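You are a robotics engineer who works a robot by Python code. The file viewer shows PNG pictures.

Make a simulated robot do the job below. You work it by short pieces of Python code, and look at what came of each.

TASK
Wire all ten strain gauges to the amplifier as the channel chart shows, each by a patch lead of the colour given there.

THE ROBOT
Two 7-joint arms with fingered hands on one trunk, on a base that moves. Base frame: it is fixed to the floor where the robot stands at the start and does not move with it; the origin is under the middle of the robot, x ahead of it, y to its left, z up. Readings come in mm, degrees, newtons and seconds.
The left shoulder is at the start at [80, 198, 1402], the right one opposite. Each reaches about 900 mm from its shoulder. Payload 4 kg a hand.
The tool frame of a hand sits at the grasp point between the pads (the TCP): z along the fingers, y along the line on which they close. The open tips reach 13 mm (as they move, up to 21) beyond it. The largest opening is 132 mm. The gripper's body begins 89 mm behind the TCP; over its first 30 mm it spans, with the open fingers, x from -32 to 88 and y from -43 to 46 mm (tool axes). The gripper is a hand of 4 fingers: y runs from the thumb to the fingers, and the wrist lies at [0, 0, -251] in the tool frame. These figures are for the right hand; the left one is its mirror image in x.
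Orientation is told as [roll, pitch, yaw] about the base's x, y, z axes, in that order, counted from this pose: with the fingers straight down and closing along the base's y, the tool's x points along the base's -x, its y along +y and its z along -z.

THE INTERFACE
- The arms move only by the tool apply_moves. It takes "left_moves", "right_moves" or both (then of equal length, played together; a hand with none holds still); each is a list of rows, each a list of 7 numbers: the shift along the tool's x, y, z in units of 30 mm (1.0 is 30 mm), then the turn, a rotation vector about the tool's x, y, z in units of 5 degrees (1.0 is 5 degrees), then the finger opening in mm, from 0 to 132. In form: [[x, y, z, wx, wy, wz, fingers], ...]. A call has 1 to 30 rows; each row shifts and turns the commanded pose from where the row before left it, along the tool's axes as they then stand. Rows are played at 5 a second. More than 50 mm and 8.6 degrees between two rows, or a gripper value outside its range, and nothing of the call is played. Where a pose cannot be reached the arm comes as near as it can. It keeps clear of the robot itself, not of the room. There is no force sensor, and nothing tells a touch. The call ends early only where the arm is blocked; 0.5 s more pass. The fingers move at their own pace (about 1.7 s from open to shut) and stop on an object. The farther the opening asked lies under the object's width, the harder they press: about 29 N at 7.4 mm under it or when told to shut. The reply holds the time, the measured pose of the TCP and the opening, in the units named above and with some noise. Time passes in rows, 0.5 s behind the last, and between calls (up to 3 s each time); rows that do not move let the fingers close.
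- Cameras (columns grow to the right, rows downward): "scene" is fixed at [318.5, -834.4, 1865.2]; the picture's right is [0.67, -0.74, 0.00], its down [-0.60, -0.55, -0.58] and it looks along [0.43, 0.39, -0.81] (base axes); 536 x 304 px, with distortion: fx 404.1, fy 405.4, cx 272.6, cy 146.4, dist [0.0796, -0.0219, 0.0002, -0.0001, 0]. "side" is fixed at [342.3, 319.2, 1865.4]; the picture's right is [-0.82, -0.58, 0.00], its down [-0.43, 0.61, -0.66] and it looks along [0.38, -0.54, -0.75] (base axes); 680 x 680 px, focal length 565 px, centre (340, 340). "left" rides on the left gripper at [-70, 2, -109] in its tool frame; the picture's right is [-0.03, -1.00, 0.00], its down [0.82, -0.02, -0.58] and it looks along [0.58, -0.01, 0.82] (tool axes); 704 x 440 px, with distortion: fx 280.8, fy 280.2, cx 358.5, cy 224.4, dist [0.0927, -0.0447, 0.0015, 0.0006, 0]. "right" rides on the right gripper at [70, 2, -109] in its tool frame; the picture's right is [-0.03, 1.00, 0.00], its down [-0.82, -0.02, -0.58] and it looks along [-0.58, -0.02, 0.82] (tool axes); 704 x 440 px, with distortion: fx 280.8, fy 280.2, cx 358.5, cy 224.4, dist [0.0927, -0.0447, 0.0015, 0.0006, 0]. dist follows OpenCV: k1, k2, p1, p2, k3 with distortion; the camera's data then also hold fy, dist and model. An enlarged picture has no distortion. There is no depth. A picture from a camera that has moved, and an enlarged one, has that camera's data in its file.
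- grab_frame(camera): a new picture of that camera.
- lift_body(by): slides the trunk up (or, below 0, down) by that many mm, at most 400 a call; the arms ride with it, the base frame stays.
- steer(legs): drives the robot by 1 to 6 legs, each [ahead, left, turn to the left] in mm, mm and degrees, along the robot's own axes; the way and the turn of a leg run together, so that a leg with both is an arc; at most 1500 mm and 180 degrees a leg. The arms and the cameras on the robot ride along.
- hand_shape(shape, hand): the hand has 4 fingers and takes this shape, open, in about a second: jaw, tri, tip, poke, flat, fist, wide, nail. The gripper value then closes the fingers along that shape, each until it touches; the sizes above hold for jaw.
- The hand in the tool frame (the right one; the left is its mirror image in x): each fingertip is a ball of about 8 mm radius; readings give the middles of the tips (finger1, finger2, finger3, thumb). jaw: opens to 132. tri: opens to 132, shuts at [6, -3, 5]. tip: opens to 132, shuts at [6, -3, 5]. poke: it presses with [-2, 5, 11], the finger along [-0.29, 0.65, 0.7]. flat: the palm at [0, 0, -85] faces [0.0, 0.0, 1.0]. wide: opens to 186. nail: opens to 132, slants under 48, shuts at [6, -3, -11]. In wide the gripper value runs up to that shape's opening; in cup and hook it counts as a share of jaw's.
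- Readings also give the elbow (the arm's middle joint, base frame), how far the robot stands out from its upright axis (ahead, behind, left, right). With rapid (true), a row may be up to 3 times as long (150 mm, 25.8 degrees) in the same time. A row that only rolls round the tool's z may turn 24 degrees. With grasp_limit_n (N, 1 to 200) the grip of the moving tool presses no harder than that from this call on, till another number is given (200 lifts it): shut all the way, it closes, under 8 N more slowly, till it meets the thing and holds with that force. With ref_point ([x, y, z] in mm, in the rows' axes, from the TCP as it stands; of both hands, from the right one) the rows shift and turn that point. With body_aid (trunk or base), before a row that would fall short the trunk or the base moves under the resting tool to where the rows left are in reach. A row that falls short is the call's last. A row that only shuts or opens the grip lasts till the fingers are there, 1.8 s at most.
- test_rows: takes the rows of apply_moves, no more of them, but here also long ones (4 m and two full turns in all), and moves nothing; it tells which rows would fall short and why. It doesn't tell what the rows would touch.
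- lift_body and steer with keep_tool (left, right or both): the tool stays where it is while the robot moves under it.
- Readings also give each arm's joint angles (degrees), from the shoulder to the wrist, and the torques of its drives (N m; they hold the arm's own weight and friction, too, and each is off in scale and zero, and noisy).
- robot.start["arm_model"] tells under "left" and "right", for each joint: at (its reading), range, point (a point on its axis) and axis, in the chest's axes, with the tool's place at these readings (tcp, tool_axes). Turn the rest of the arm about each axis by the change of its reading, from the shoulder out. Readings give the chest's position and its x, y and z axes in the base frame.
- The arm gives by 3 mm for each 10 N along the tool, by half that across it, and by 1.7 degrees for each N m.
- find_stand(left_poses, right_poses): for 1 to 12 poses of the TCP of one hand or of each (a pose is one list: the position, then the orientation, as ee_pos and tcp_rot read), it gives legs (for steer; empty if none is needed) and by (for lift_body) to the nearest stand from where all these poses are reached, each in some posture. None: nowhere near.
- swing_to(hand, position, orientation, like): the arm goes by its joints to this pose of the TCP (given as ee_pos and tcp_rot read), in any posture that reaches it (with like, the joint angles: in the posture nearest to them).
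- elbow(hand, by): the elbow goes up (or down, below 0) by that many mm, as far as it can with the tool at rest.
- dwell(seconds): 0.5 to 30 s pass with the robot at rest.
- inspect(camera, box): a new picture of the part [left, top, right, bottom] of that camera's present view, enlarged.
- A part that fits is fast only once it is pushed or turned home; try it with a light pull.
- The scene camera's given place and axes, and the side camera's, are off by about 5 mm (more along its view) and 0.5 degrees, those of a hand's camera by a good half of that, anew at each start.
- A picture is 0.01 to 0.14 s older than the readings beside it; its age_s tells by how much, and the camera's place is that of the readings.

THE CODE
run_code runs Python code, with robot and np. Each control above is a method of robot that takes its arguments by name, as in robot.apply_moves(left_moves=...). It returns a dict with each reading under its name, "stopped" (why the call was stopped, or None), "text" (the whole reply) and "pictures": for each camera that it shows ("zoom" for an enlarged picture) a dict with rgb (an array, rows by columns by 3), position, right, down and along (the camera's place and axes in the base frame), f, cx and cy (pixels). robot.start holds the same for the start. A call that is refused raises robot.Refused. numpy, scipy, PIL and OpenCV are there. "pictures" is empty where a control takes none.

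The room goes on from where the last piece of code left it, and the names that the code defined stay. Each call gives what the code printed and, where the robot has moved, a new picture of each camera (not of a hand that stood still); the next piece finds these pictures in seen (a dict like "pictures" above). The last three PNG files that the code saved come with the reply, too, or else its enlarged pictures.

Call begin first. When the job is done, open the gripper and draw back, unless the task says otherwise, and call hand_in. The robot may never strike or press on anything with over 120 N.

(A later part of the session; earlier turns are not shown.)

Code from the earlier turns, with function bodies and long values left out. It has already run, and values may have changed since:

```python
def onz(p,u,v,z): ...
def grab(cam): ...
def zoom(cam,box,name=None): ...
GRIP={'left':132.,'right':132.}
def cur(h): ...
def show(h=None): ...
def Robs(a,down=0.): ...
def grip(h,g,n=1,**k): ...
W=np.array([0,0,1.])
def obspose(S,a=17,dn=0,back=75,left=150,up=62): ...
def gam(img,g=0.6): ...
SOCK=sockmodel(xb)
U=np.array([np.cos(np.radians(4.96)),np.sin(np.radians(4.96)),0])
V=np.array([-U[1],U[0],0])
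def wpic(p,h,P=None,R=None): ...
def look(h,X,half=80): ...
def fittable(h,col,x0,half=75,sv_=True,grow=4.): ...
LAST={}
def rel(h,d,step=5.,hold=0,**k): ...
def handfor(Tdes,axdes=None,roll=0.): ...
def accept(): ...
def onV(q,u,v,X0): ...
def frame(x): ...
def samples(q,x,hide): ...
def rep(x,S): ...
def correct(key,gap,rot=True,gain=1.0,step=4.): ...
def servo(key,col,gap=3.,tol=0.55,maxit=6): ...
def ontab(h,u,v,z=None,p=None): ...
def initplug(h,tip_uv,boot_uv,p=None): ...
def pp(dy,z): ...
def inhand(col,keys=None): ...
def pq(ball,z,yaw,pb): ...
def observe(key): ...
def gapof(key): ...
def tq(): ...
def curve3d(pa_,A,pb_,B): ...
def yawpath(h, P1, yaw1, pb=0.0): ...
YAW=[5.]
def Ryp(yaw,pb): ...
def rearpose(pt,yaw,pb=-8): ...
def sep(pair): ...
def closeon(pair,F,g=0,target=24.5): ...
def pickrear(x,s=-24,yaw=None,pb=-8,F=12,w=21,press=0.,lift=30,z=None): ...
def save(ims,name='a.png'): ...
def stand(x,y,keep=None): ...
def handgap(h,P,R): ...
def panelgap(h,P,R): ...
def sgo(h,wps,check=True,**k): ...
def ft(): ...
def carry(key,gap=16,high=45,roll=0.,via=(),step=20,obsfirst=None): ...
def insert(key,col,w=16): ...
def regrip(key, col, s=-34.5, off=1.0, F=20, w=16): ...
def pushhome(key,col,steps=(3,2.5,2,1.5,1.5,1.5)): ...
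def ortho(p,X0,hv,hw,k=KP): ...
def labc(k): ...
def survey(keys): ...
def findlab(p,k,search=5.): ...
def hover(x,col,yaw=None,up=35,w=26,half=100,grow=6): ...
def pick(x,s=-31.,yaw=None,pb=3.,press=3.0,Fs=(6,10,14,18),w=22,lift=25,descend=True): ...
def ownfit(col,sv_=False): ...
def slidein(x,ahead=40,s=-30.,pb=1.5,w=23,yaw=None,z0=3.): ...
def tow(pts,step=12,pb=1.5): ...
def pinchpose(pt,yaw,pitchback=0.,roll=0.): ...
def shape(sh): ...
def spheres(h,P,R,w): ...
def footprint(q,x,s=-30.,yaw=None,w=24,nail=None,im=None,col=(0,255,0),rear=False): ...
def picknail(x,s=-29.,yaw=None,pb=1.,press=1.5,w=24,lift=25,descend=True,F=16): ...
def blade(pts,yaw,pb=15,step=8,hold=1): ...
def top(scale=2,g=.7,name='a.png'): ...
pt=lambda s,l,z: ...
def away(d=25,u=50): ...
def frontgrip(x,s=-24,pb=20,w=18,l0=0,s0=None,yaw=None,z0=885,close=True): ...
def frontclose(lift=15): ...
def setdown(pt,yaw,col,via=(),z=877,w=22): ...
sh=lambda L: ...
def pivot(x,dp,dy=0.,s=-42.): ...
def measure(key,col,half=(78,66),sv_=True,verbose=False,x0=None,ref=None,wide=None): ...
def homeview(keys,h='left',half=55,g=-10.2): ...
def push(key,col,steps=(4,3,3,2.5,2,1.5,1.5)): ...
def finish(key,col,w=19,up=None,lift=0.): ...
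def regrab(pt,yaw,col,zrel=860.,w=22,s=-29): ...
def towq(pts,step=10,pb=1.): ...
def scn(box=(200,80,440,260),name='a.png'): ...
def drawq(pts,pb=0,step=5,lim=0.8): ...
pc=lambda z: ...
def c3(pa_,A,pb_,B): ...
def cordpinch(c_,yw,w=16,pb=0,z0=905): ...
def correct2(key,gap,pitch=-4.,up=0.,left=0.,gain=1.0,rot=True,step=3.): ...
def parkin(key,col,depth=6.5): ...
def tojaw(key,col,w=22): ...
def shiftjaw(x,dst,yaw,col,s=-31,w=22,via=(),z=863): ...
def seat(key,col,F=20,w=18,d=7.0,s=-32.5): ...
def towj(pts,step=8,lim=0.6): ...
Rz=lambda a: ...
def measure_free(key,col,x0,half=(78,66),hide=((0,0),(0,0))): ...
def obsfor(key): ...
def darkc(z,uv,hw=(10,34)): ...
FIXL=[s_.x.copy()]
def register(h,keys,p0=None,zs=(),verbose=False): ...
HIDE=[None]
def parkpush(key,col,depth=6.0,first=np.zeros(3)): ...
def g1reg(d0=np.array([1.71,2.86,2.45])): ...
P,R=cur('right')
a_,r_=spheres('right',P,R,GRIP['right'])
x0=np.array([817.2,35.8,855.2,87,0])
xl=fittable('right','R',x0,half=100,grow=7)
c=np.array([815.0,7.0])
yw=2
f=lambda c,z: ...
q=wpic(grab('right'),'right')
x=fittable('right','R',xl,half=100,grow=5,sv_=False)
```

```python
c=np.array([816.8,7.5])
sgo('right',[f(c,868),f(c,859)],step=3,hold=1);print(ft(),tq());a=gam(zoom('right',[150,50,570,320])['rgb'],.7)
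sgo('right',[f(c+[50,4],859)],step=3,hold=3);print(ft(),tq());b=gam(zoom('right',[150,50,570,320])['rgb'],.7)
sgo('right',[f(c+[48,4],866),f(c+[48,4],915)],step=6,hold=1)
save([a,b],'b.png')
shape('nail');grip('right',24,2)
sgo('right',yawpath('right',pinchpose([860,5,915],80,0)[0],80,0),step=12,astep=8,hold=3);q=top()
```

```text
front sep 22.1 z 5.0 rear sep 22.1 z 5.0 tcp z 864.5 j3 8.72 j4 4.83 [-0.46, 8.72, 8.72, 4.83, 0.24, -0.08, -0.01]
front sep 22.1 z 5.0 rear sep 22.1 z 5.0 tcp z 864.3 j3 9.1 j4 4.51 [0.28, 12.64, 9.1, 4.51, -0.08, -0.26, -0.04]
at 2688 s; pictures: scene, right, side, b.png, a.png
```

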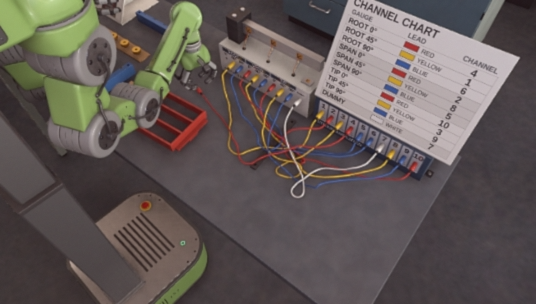

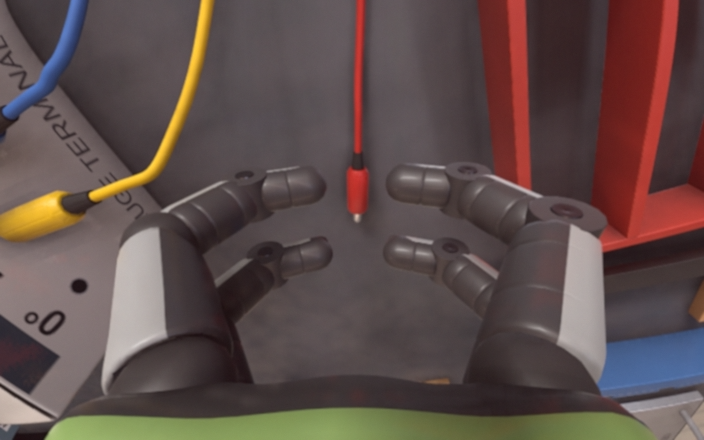

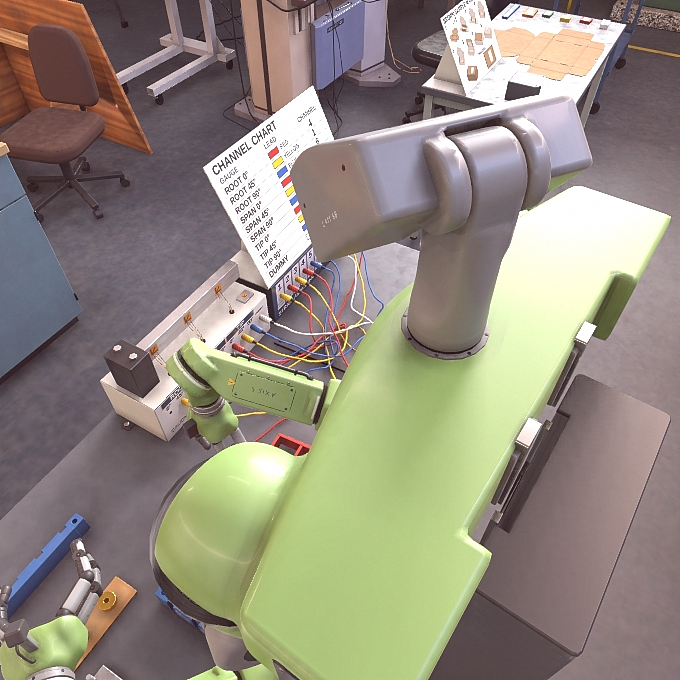

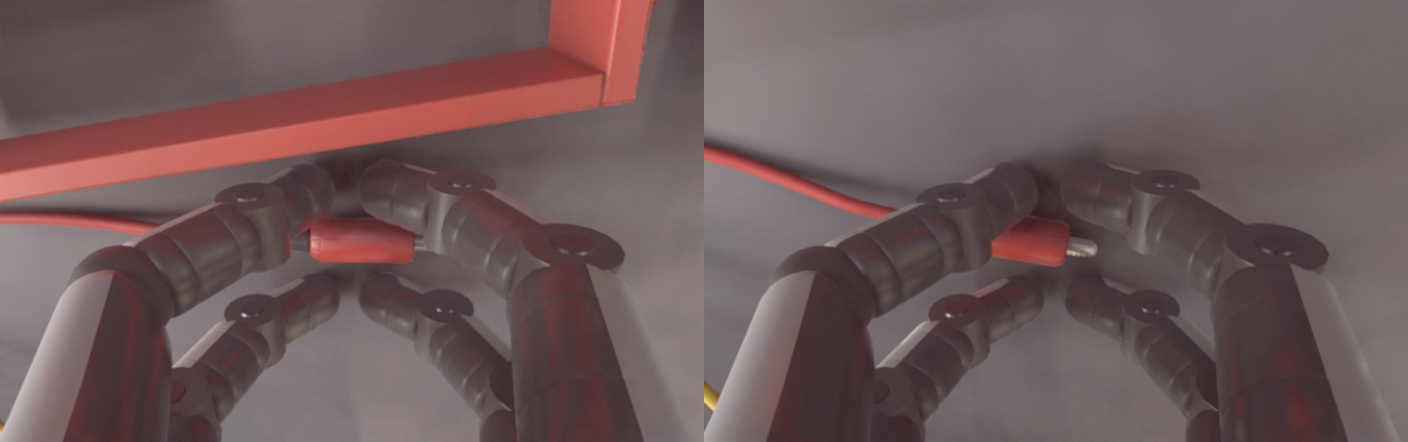

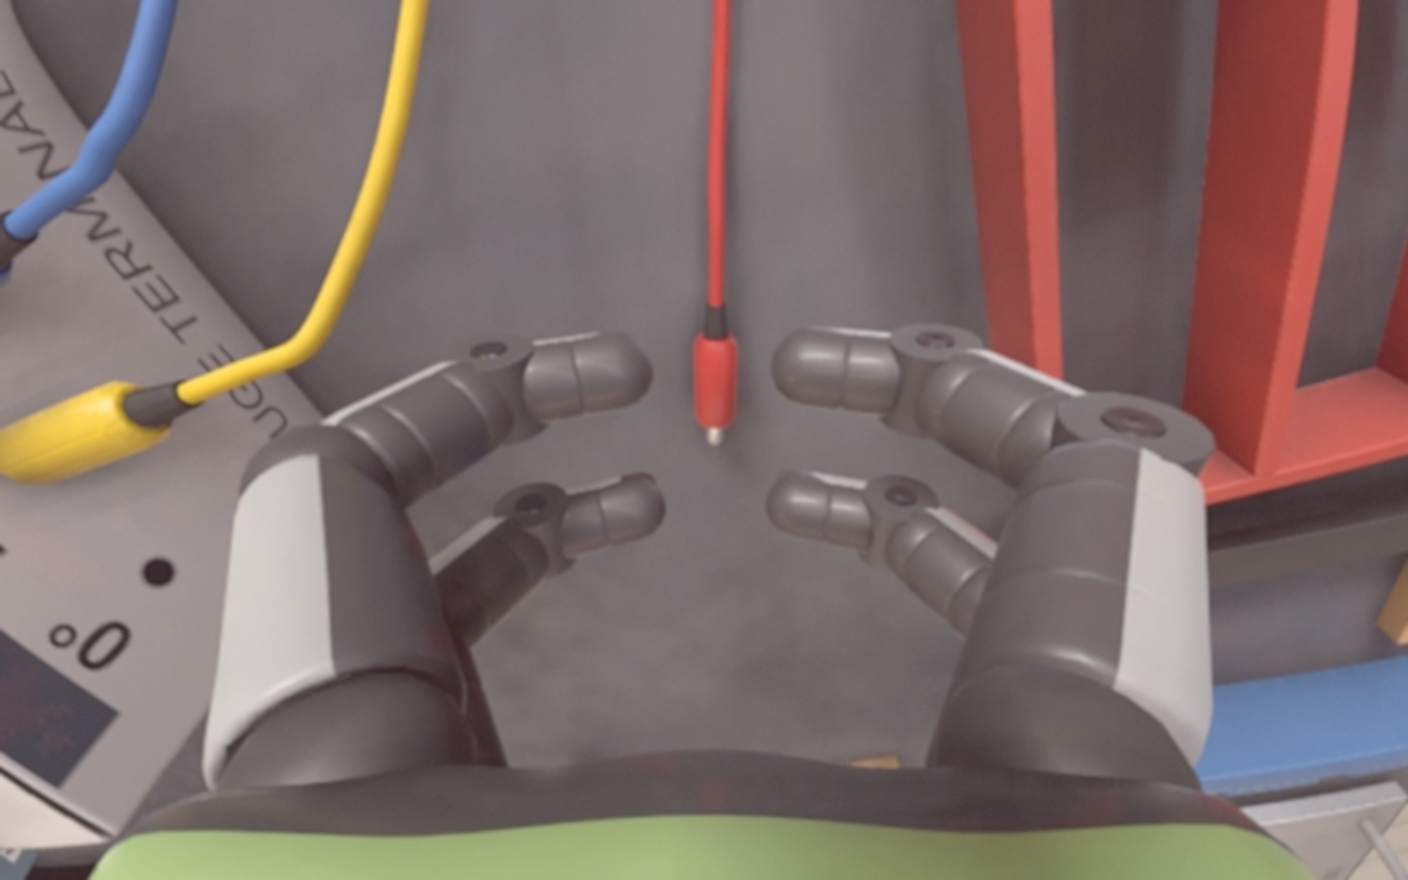

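```python
x0=initplug('right',(357,221),(358,154),q);xl=hover(x0,'R',up=40,w=22,grow=7);print(xl)
print(picknail(xl,s=-31,w=22))
```

```text
table fit [863.9   24.56 855.2   77.9   -0.  ] [61.]
[863.9   24.56 855.2   77.9   -0.  ]
down front sep 37.5 z -11.1 rear sep 37.7 z -11.1 tcp z 847.7 j3 9.53 j4 5.16
5N front sep 26.2 z -11.7 rear sep 16.1 z -10.1 tcp z 847.4 j3 10.12 j4 5.38
9N front sep 24.7 z -11.4 rear sep 14.4 z -10.3 tcp z 847.3 j3 10.66 j4 5.07
up front sep 24.7 z -11.4 rear sep 15.5 z -10.3 tcp z 871.9 j3 10.76 j4 4.97
firm front sep 24.6 z -12.2 rear sep 13.3 z -11.3 tcp z 872.0 j3 10.83 j4 5.59
True
at 2700 s; pictures: scene, right, side, a.png
```

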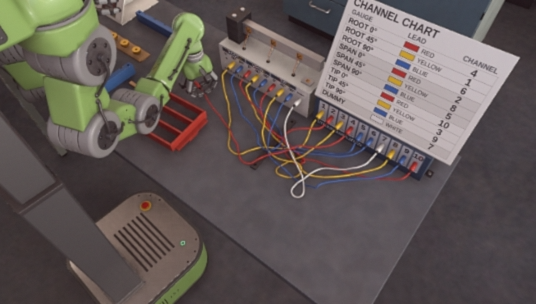

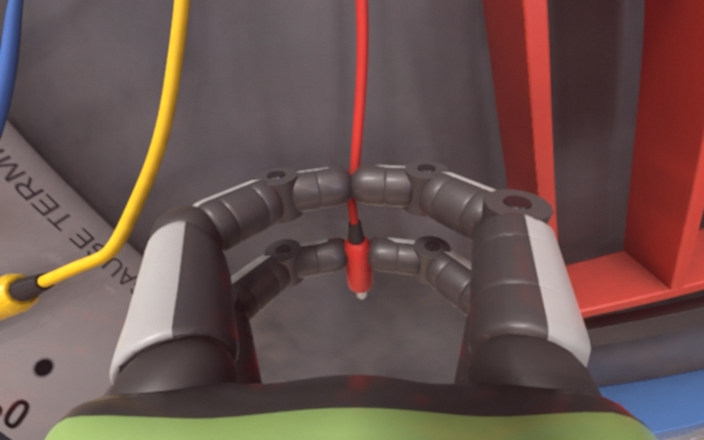

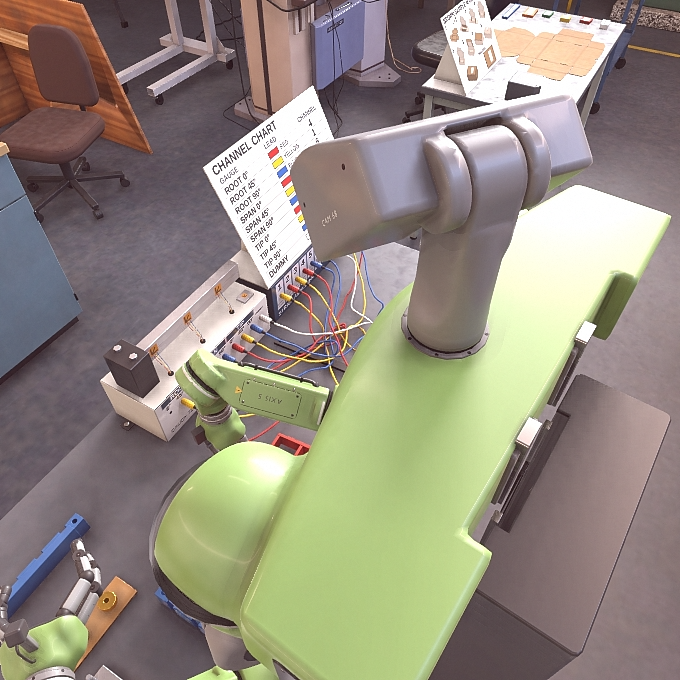

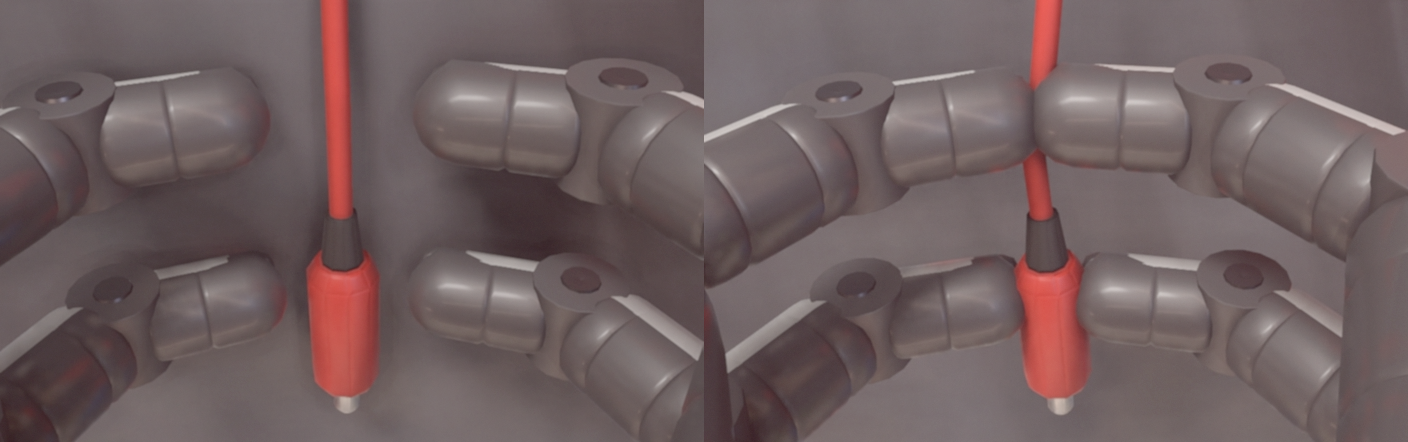

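```python
S=SOCK['G1']
towq([(857,-8,925,70),(865,-14,940,35),(885,-18,945,5)],pb=0,step=8)
stand(432,-20,keep='right');print(ft())
sgo('right',[handfor(S-60*U+28*W,roll=-22),handfor(S-40*U+8*W,roll=-22)],step=8,hold=0);YAW[0]=5;print(tq())
P_,R_=obsfor('G1');sgo('left',[(P_-40*U+50*V+50*W,R_),(P_,R_)],g=90,step=15,hold=1)
sgo('right',[handfor(S-18*U,roll=-22)],step=8,hold=2);print(ft(),tq())
g1reg();HIDE[0]=(-47,-23)
x=measure('G1','R',verbose=True)
```

```text
(857, -8, 925, 70) sep 24.6/13.3 [-0.32, 11.97, 11.58, 5.19, -0.09, 0.12, -0.05]
(865, -14, 940, 35) sep 24.6/13.3 [0.02, 11.48, 10.64, 5.58, 0.13, -0.05, -0.06]
(885, -18, 945, 5) sep 24.6/13.3 [0.91, 13.12, 10.63, 5.35, -0.03, 0.22, -0.01]
base [429.0, -20.0, -0.4]
front sep 24.6 z -12.2 rear sep 13.3 z -11.3 tcp z 935.0 j3 11.04 j4 5.55
[0.12, 18.05, 11.59, 5.86, -0.33, -0.27, -0.1]
front sep 24.6 z -12.2 rear sep 13.3 z -11.3 tcp z 913.3 j3 10.94 j4 5.43 [-0.11, 20.45, 10.94, 5.43, -0.32, -0.24, -0.03]
left reg [1.37 2.83 2.56]
right reg [ 0.24 -0.81 -0.13] ['G1', 'g1', 'g2', 'G1z'] 1.6
G1 gap 16.75 left -1.15 up 1.31 yaw 1.16 pitch -1.14 [[52, 14, 18], [47, 20, 13]] tip/tool [-49.7   0.9  -8.1] socks G1 4 /  0
at 2718 s; pictures: scene, right, left, side, a.png
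```

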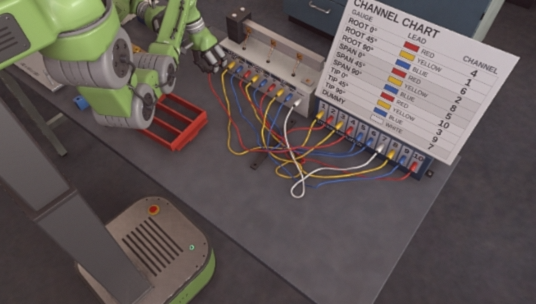

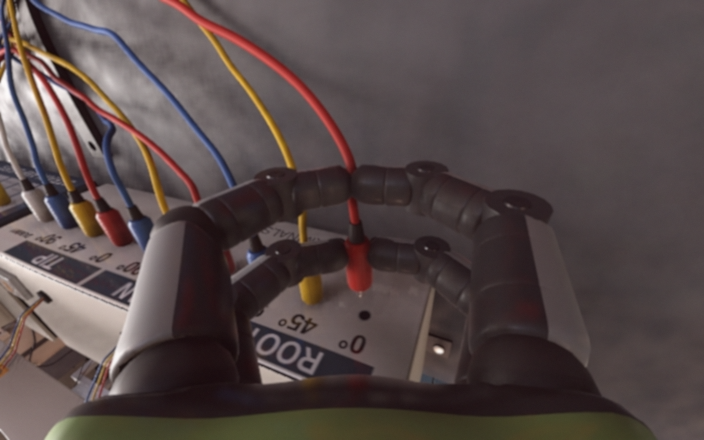

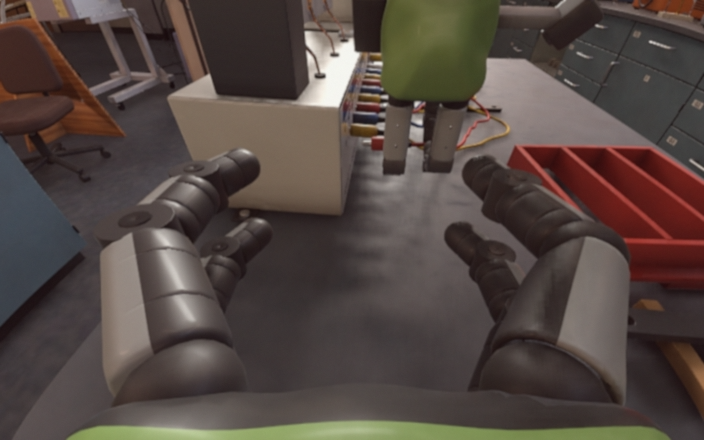

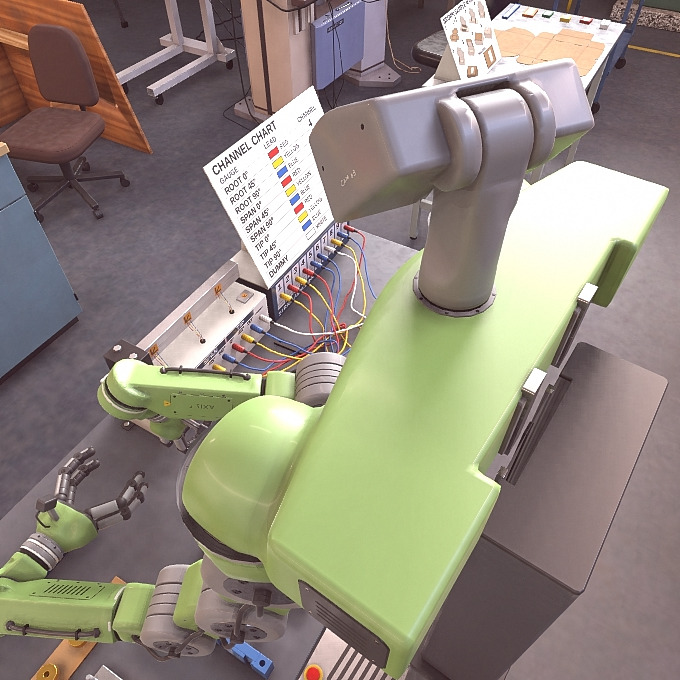

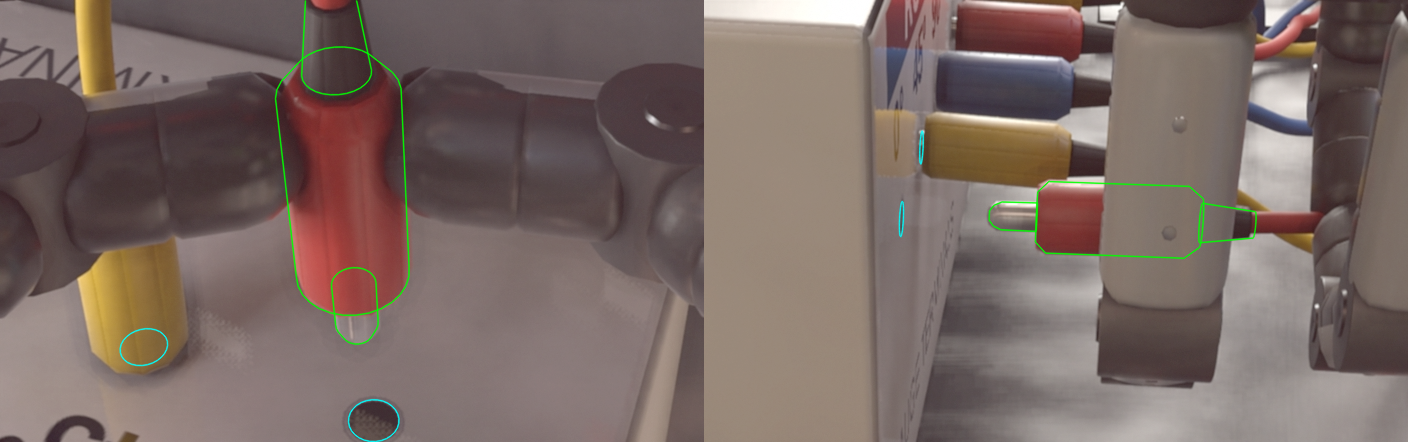

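```python
accept();correct('G1',9);x=measure('G1','R');accept()
correct('G1',3,rot=False,gain=.85);x=measure('G1','R');accept()
e=x[:3]-S
if np.hypot(e@V,e@W)>0.5: correct('G1',3,rot=False,gain=.75);x=measure('G1','R');accept()
```

```text
G1 gap 9.42 left 0.17 up 0.13 yaw 0.37 pitch 0.23 [[53, 13, 18], [34, 17, 16]] tip/tool [-50.    0.9  -7.9] socks G1 4 /  0
G1 gap 3.18 left -1.30 up -0.64 yaw -0.85 pitch -0.18 [[54, 9, 29], [33, 23, 26]] tip/tool [-50.1   0.6  -7.8] socks G1 4 /  0
G1 gap 3.23 left 0.37 up -0.21 yaw -1.14 pitch -0.60 [[57, 9, 24], [41, 22, 25]] tip/tool [-50.3   0.6  -7.4] socks  3 /  0
at 2722 s; pictures: scene, right, side, a.png
```

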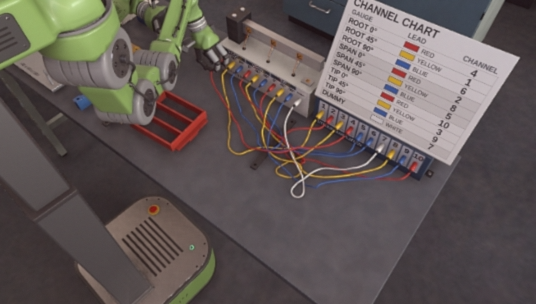

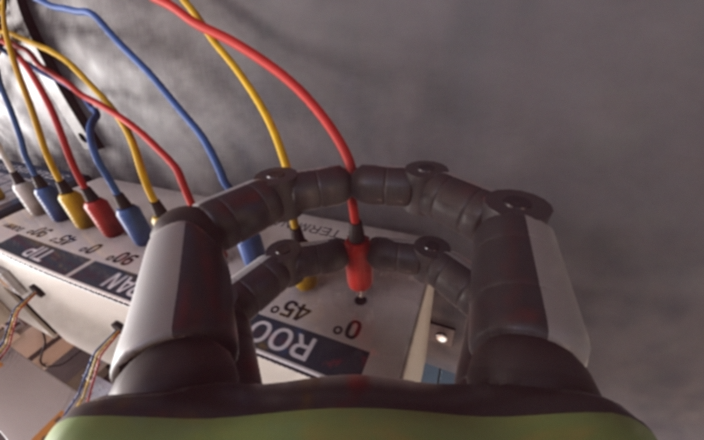

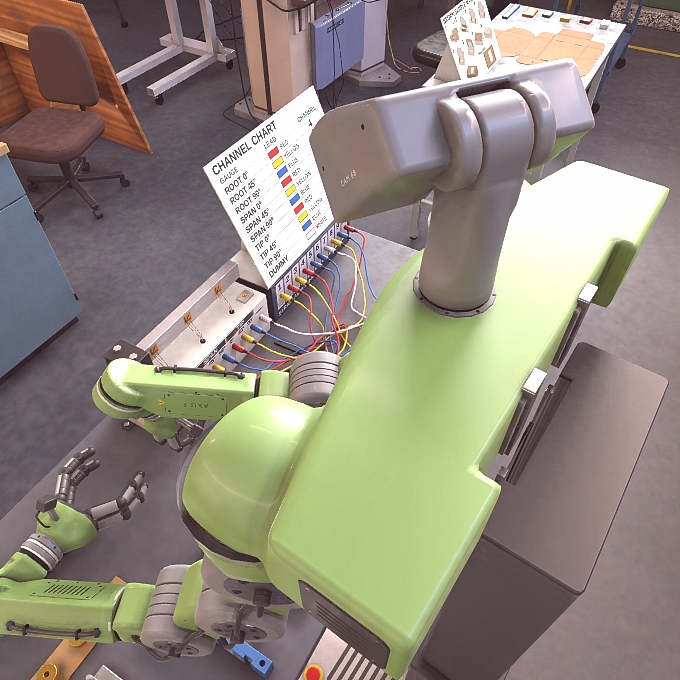

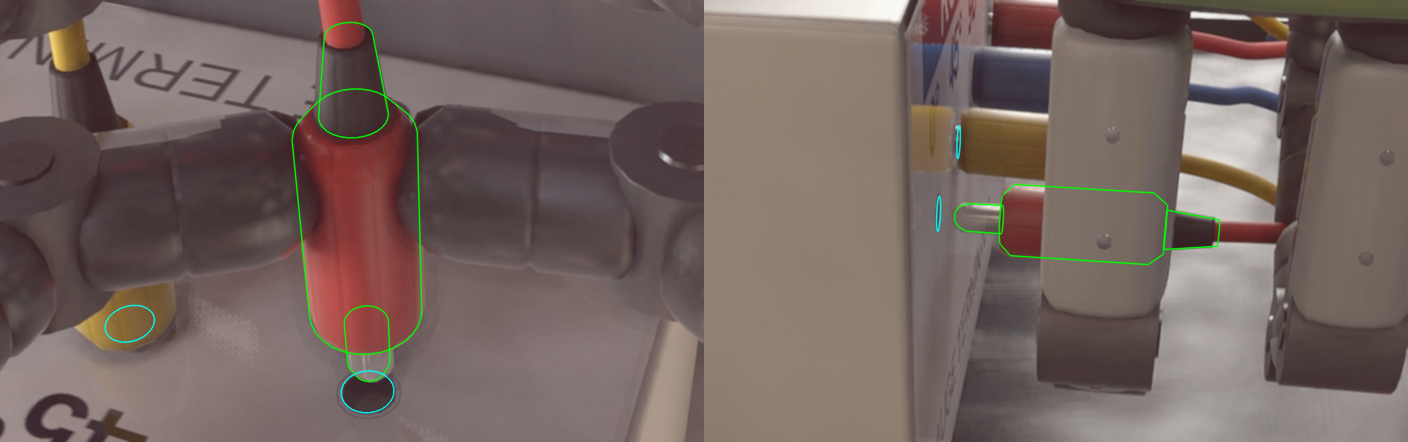

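```python
rel('right',-0.3*V+0.3*W,step=2,hold=1);x=measure('G1','R');accept()
ok=push('G1','R');print(ok)
if ok: print(finish('G1','R',w=22))
```

```text
G1 gap 2.86 left 0.76 up 0.09 yaw -0.33 pitch -0.17 [[51, 12, 28], [41, 16, 30]] tip/tool [-49.5   1.1  -8.2] socks  2 /  0
G1 gap -2.03 left 0.27 up 0.69 yaw -0.85 pitch -0.26 [[56, 4, 23], [25, 18, 29]] tip/tool [-50.4   0.9  -7.5] socks  1 /  0
    cmd 4.0 j2 23.2 j6 -1.10 j1 0.7 sep 22.8
G1 gap -4.25 left -0.37 up 0.55 yaw -0.80 pitch 1.56 [[60, 0, 25], [22, 8, 29]] tip/tool [-49.4   0.2  -9. ] socks  1 /  0
    cmd 7.0 j2 24.5 j6 -1.71 j1 1.6 sep 22.8
G1 gap -5.42 left 0.15 up 0.51 yaw -0.14 pitch 2.07 [[51, 0, 29], [24, 3, 29]] tip/tool [-49.1   0.6  -9.4] socks  1 /  0
    cmd 10.0 j2 26.5 j6 -2.27 j1 1.7 sep 22.8
G1 gap -9.17 left -0.45 up 0.41 yaw -1.18 pitch 1.54 [[60, 0, 27], [23, 0, 33]] tip/tool [-49.7   0.1  -8.9] socks  1 /  0
    cmd 12.5 j2 25.6 j6 -2.06 j1 1.5 sep 22.8
G1 gap -10.14 left 0.27 up 0.56 yaw -0.16 pitch 1.94 [[63, 0, 29], [28, 0, 32]] tip/tool [-49.8   0.7  -8.7] socks  1 /  0
    cmd 14.5 j2 27.0 j6 -2.59 j1 1.5 sep 22.8
True
G1 gap -10.89 left 0.33 up -0.03 yaw 1.31 pitch 1.54 [[61, 0, 19], [31, 0, 31]] tip/tool [-50.9   1.2  -7.8] socks  1 /  0
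   pull j6 0.89
   seat j6 -3.4
G1 gap -6.19 left 1.18 up 2.88 yaw -2.27 pitch -4.65 | gap -6.32 left 0.95 up 2.63 yaw -2.50 pitch -4.49 [[99, 0, 16], [17, 0, 11]]
True
at 2732 s; pictures: scene, right, side, a.png
```

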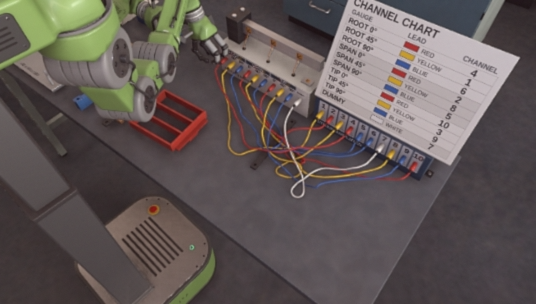

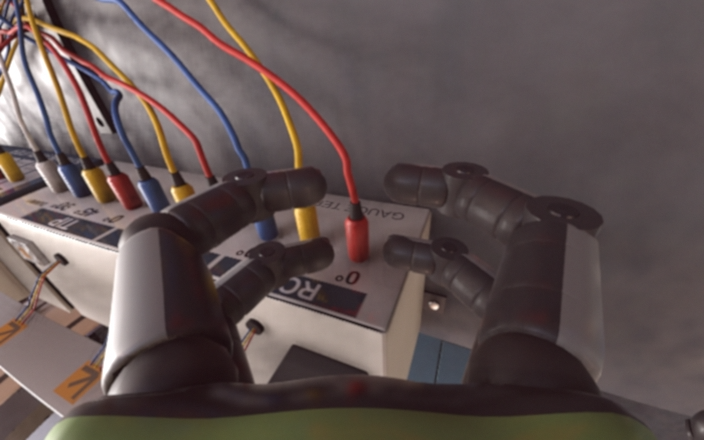

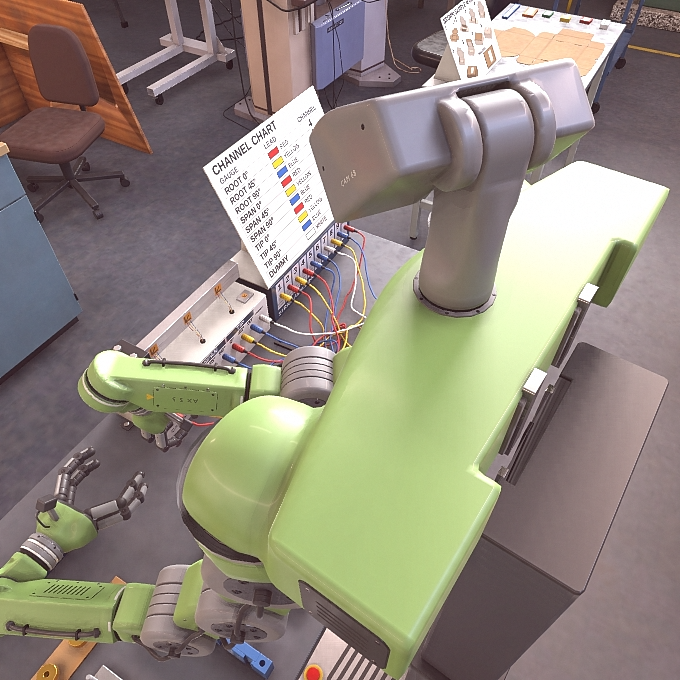

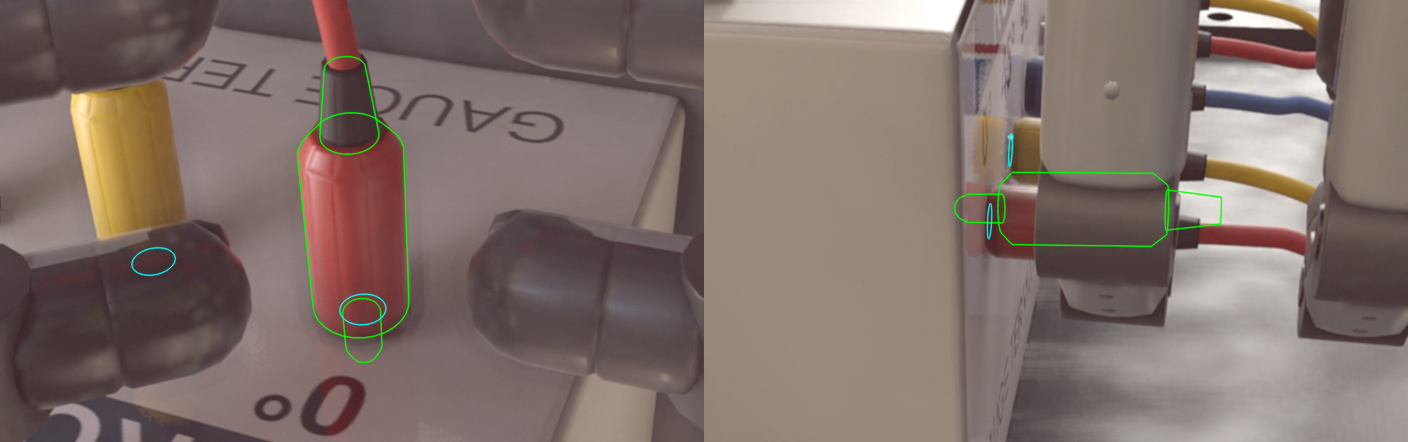

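```python
P,R=cur('right');sgo('right',[(P-25*U-30*R[:,2],R),pinchpose(S-75*U+85*W,5,0)],step=10,hold=1)
shape('jaw');grip('right',19,2)
ims=[]
for k in ('G2','G5','G9'):
    p0,zl=look('left',SOCK[k]-20*U,45);ims.append(gam(zl['rgb'],.7))
save(ims[:2]);save(ims[2:],'b.png')
```

```text
at 2738 s; pictures: scene, right, side, a.png, b.png
```

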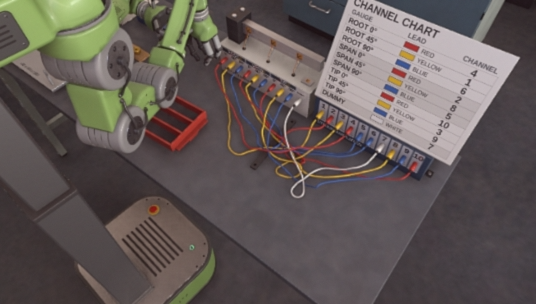

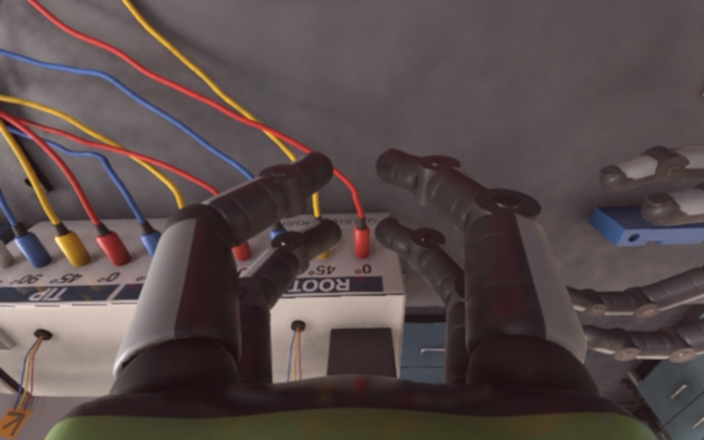

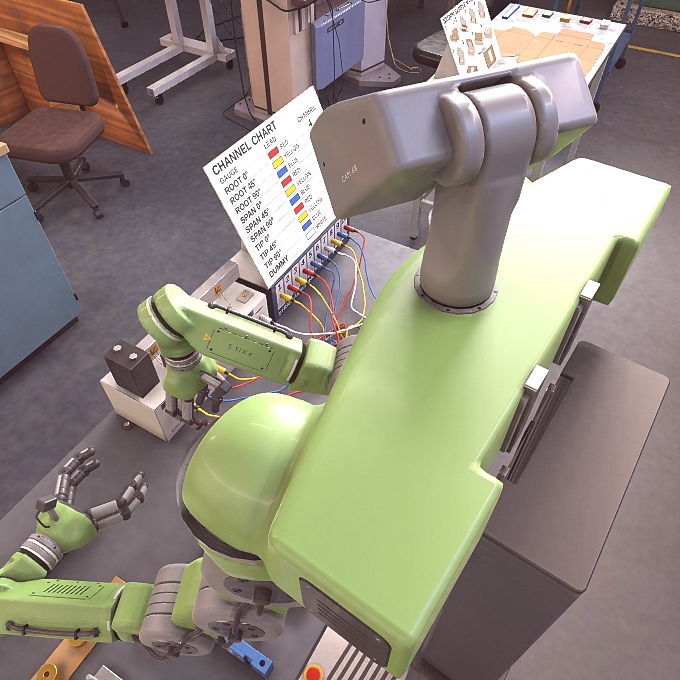

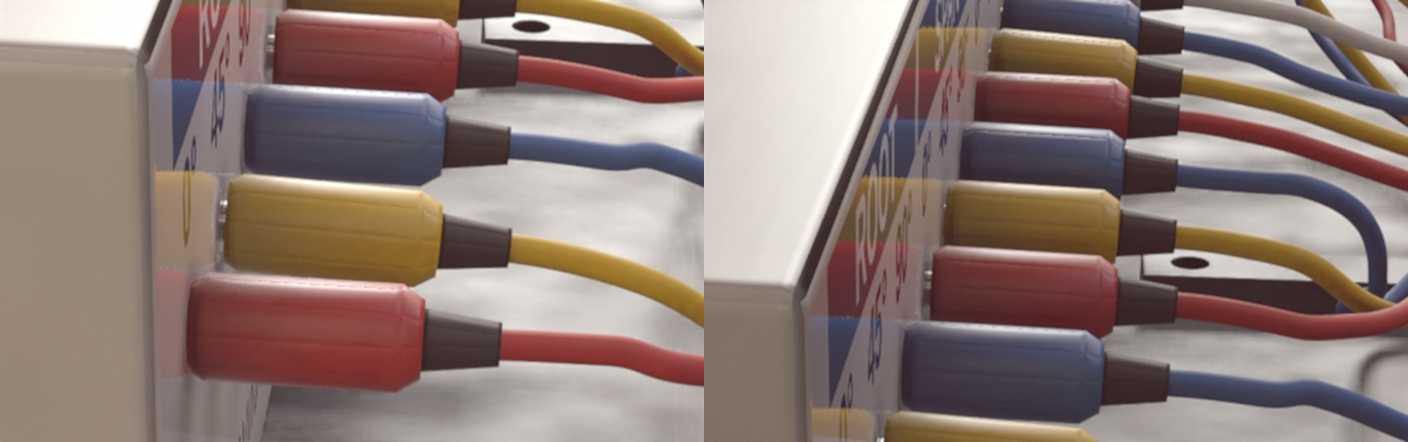

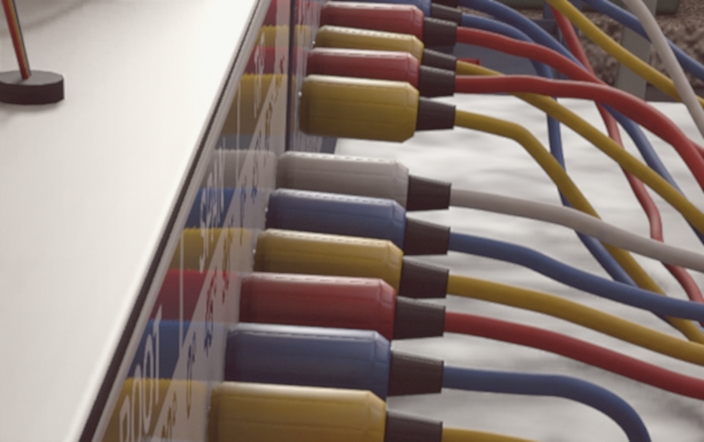

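```python
FIXL[0]=None;HIDE[0]=None
COL=dict(G1='R',G2='Y',G3='B',G4='R',G5='Y',G6='B',G7='R',G8='Y',G9='B',G10='W',A1='Y',A2='R',A3='Y',A4='R',A5='B',A6='B',A7='W',A8='Y',A9='B',A10='R')
P,R=cur('left');sgo('left',[(np.array([890,200,1010.]),Robs(24,10))],step=20,hold=0)
stand(420,-110)
def overplug(key,g=-9.5):
    S=SOCK[key];P,R=cur('right');hi=pinchpose(S-48*U+55*W,4.96,0)
    sgo('right',[(np.array([P[0],P[1],max(P[2],hi[0][2])]),R),hi],step=15,hold=0);YAW[0]=5
    observe(key)
    sgo('right',[pinchpose(S-(g+36)*U+24*W,4.96,0)],step=8,hold=2)
    return measure_free(key,COL[key],[*(S-g*U),5,1])
x=overplug('G2',-8.7)
```

```text
base [421.7, -111.8, -0.1]
left [908.9, 98.7, 970.2] [0.4, -80.0, -66.0] w 91.1 q [38.1, 0.8, 12.8, 79.2, 127.9, -130.9, 47.8] el [563.1, 135.4, 1040.7]
base [421.9, -111.3, -0.1] chest [424.6, -108.3, 1358.4] t 2744.4
G2 gap -9.24 left -0.14 up 0.75 yaw 1.18 pitch 2.69 | gap -8.89 left -0.12 up 1.17 yaw 1.15 pitch 3.37 [[104, 0, 17], [75, 0, 28]]
at 2746 s; pictures: scene, right, left, side, a.png
```

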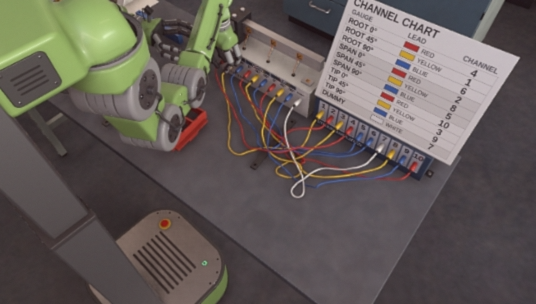

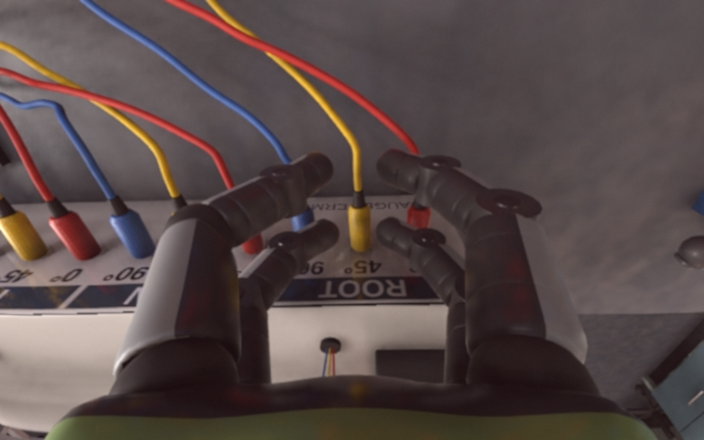

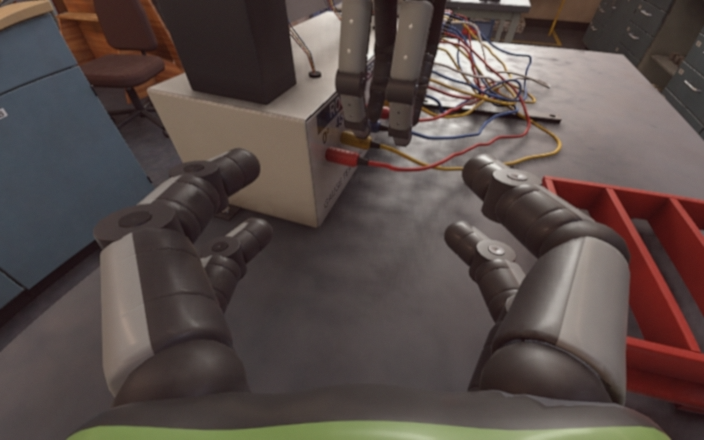

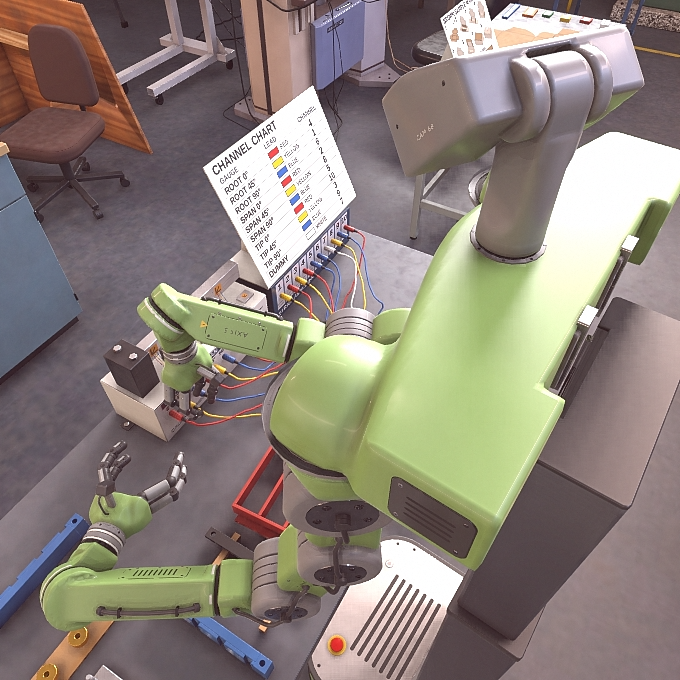

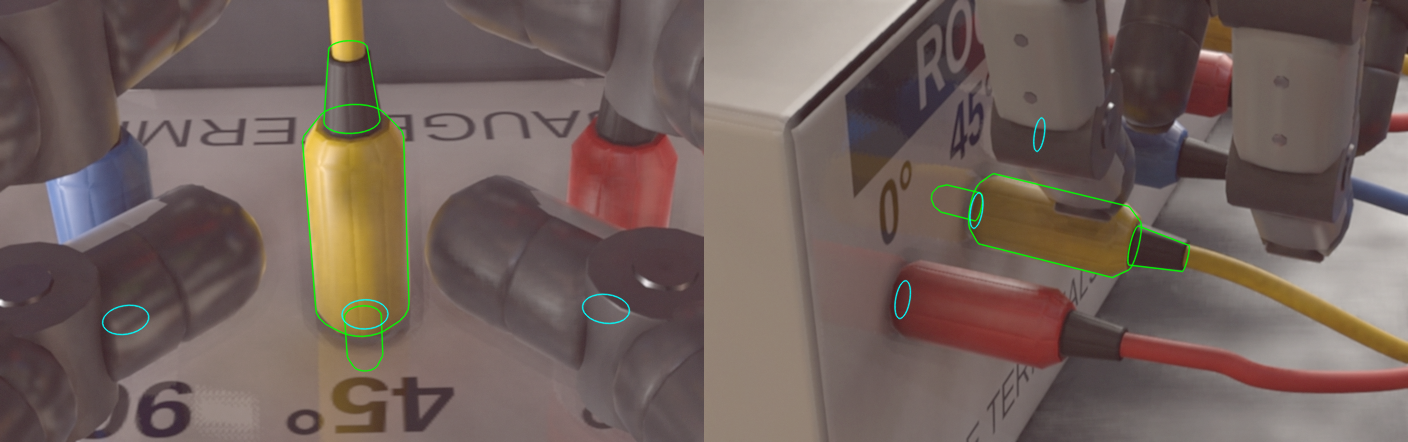

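```python
x=seat('G2','Y')
```

```text
G2 gap -8.59 left -0.10 up 1.87 yaw 0.95 pitch 3.59 | gap -8.27 left 0.19 up 2.25 yaw 1.37 pitch 4.63 [[105, 0, 31], [22, 0, 23]]
  pinch in tool [-17.66   0.39   8.02]
G2 gap -8.75 left -0.18 up 1.21 yaw 0.87 pitch 2.52 | gap -8.52 left 0.05 up 1.41 yaw 1.33 pitch 2.74 [[103, 0, 17], [23, 0, 16]]
  pinch in tool [-17.83  -0.37   6.31]
   front sep 21.9 z 4.5 rear sep 9.2 z 5.2 tcp z 921.7 j3 10.0 j4 4.47
G2 gap -8.38 left 0.07 up 1.57 yaw 0.81 pitch 2.69 [[66, 0, 26], [24, 0, 21]] tip/tool [-50.3   0.6   2. ] socks  3 / g1 1
G2 gap -9.54 left -0.07 up 1.19 yaw -0.40 pitch 1.91 [[67, 0, 32], [18, 0, 24]] tip/tool [-49.9  -0.3   2.2] socks  3 / g1 1
   push j6 -3.96 front sep 21.9 z 4.5 rear sep 9.2 z 5.2 tcp z 922.0 j3 14.1 j4 7.32
G2 gap -9.83 left -0.21 up 0.56 yaw 0.28 pitch 0.48 | gap -9.54 left 0.00 up 1.07 yaw 0.51 pitch 1.24 [[110, 0, 17], [80, 0, 20]]
at 2758 s; pictures: scene, side, a.png
```

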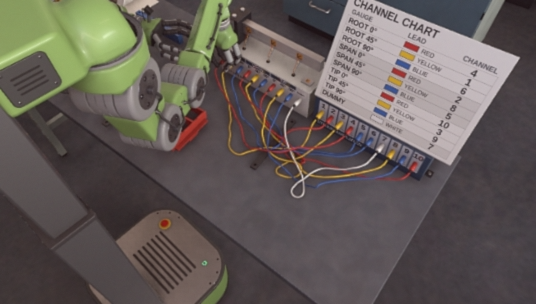

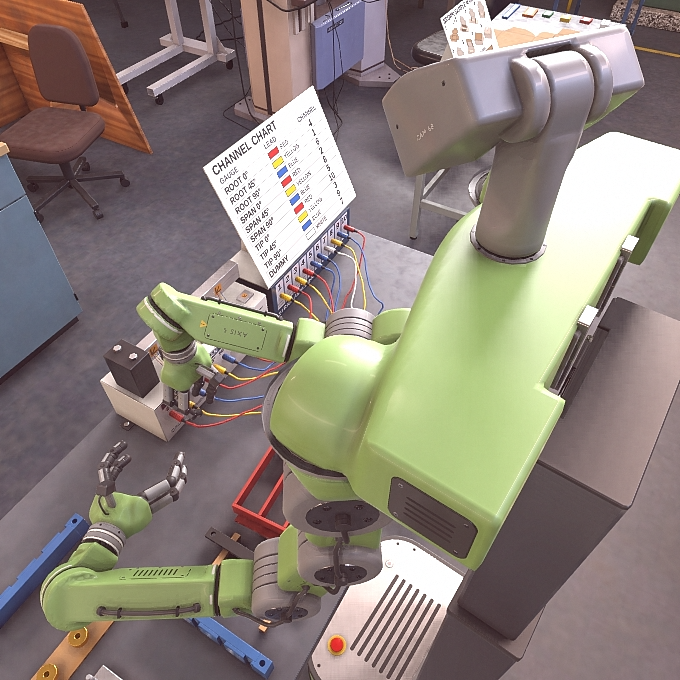

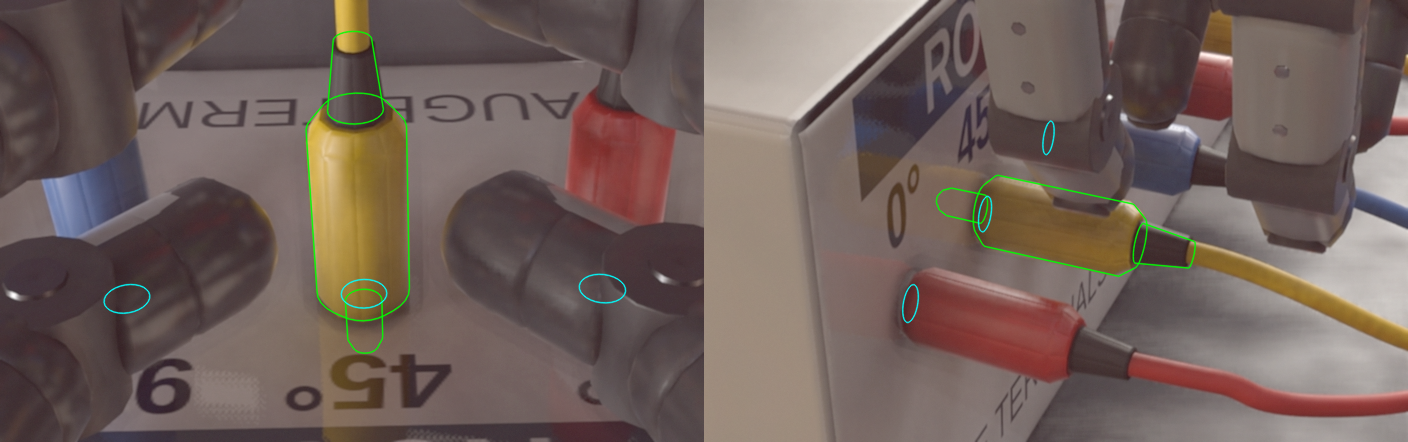

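```python
away(30,50)
P_,R_=obspose(SOCK['G1'],a=12,dn=8,back=30,left=150,up=55);sgo('left',[(P_,R_)],step=12,hold=2);show('left')
def graze(keys,half=45,name='a.png'):
    ims=[]
    for k in keys:
        p0,zl=look('left',SOCK[k]-20*U,half);ims.append(gam(zl['rgb'],.7))
    save(ims,name)
graze(['G2','G4'])
```

```text
left [946.3, 135.8, 974.7] [-0.7, -82.3, -77.5] w 91.1 q [37.0, 24.1, 7.6, 51.9, 140.6, -150.2, 51.4] el [654.7, 196.7, 1084.2]
base [421.9, -111.3, -0.1] chest [424.3, -108.6, 1358.6] t 2760.6
at 2761 s; pictures: scene, right, left, side, a.png
```

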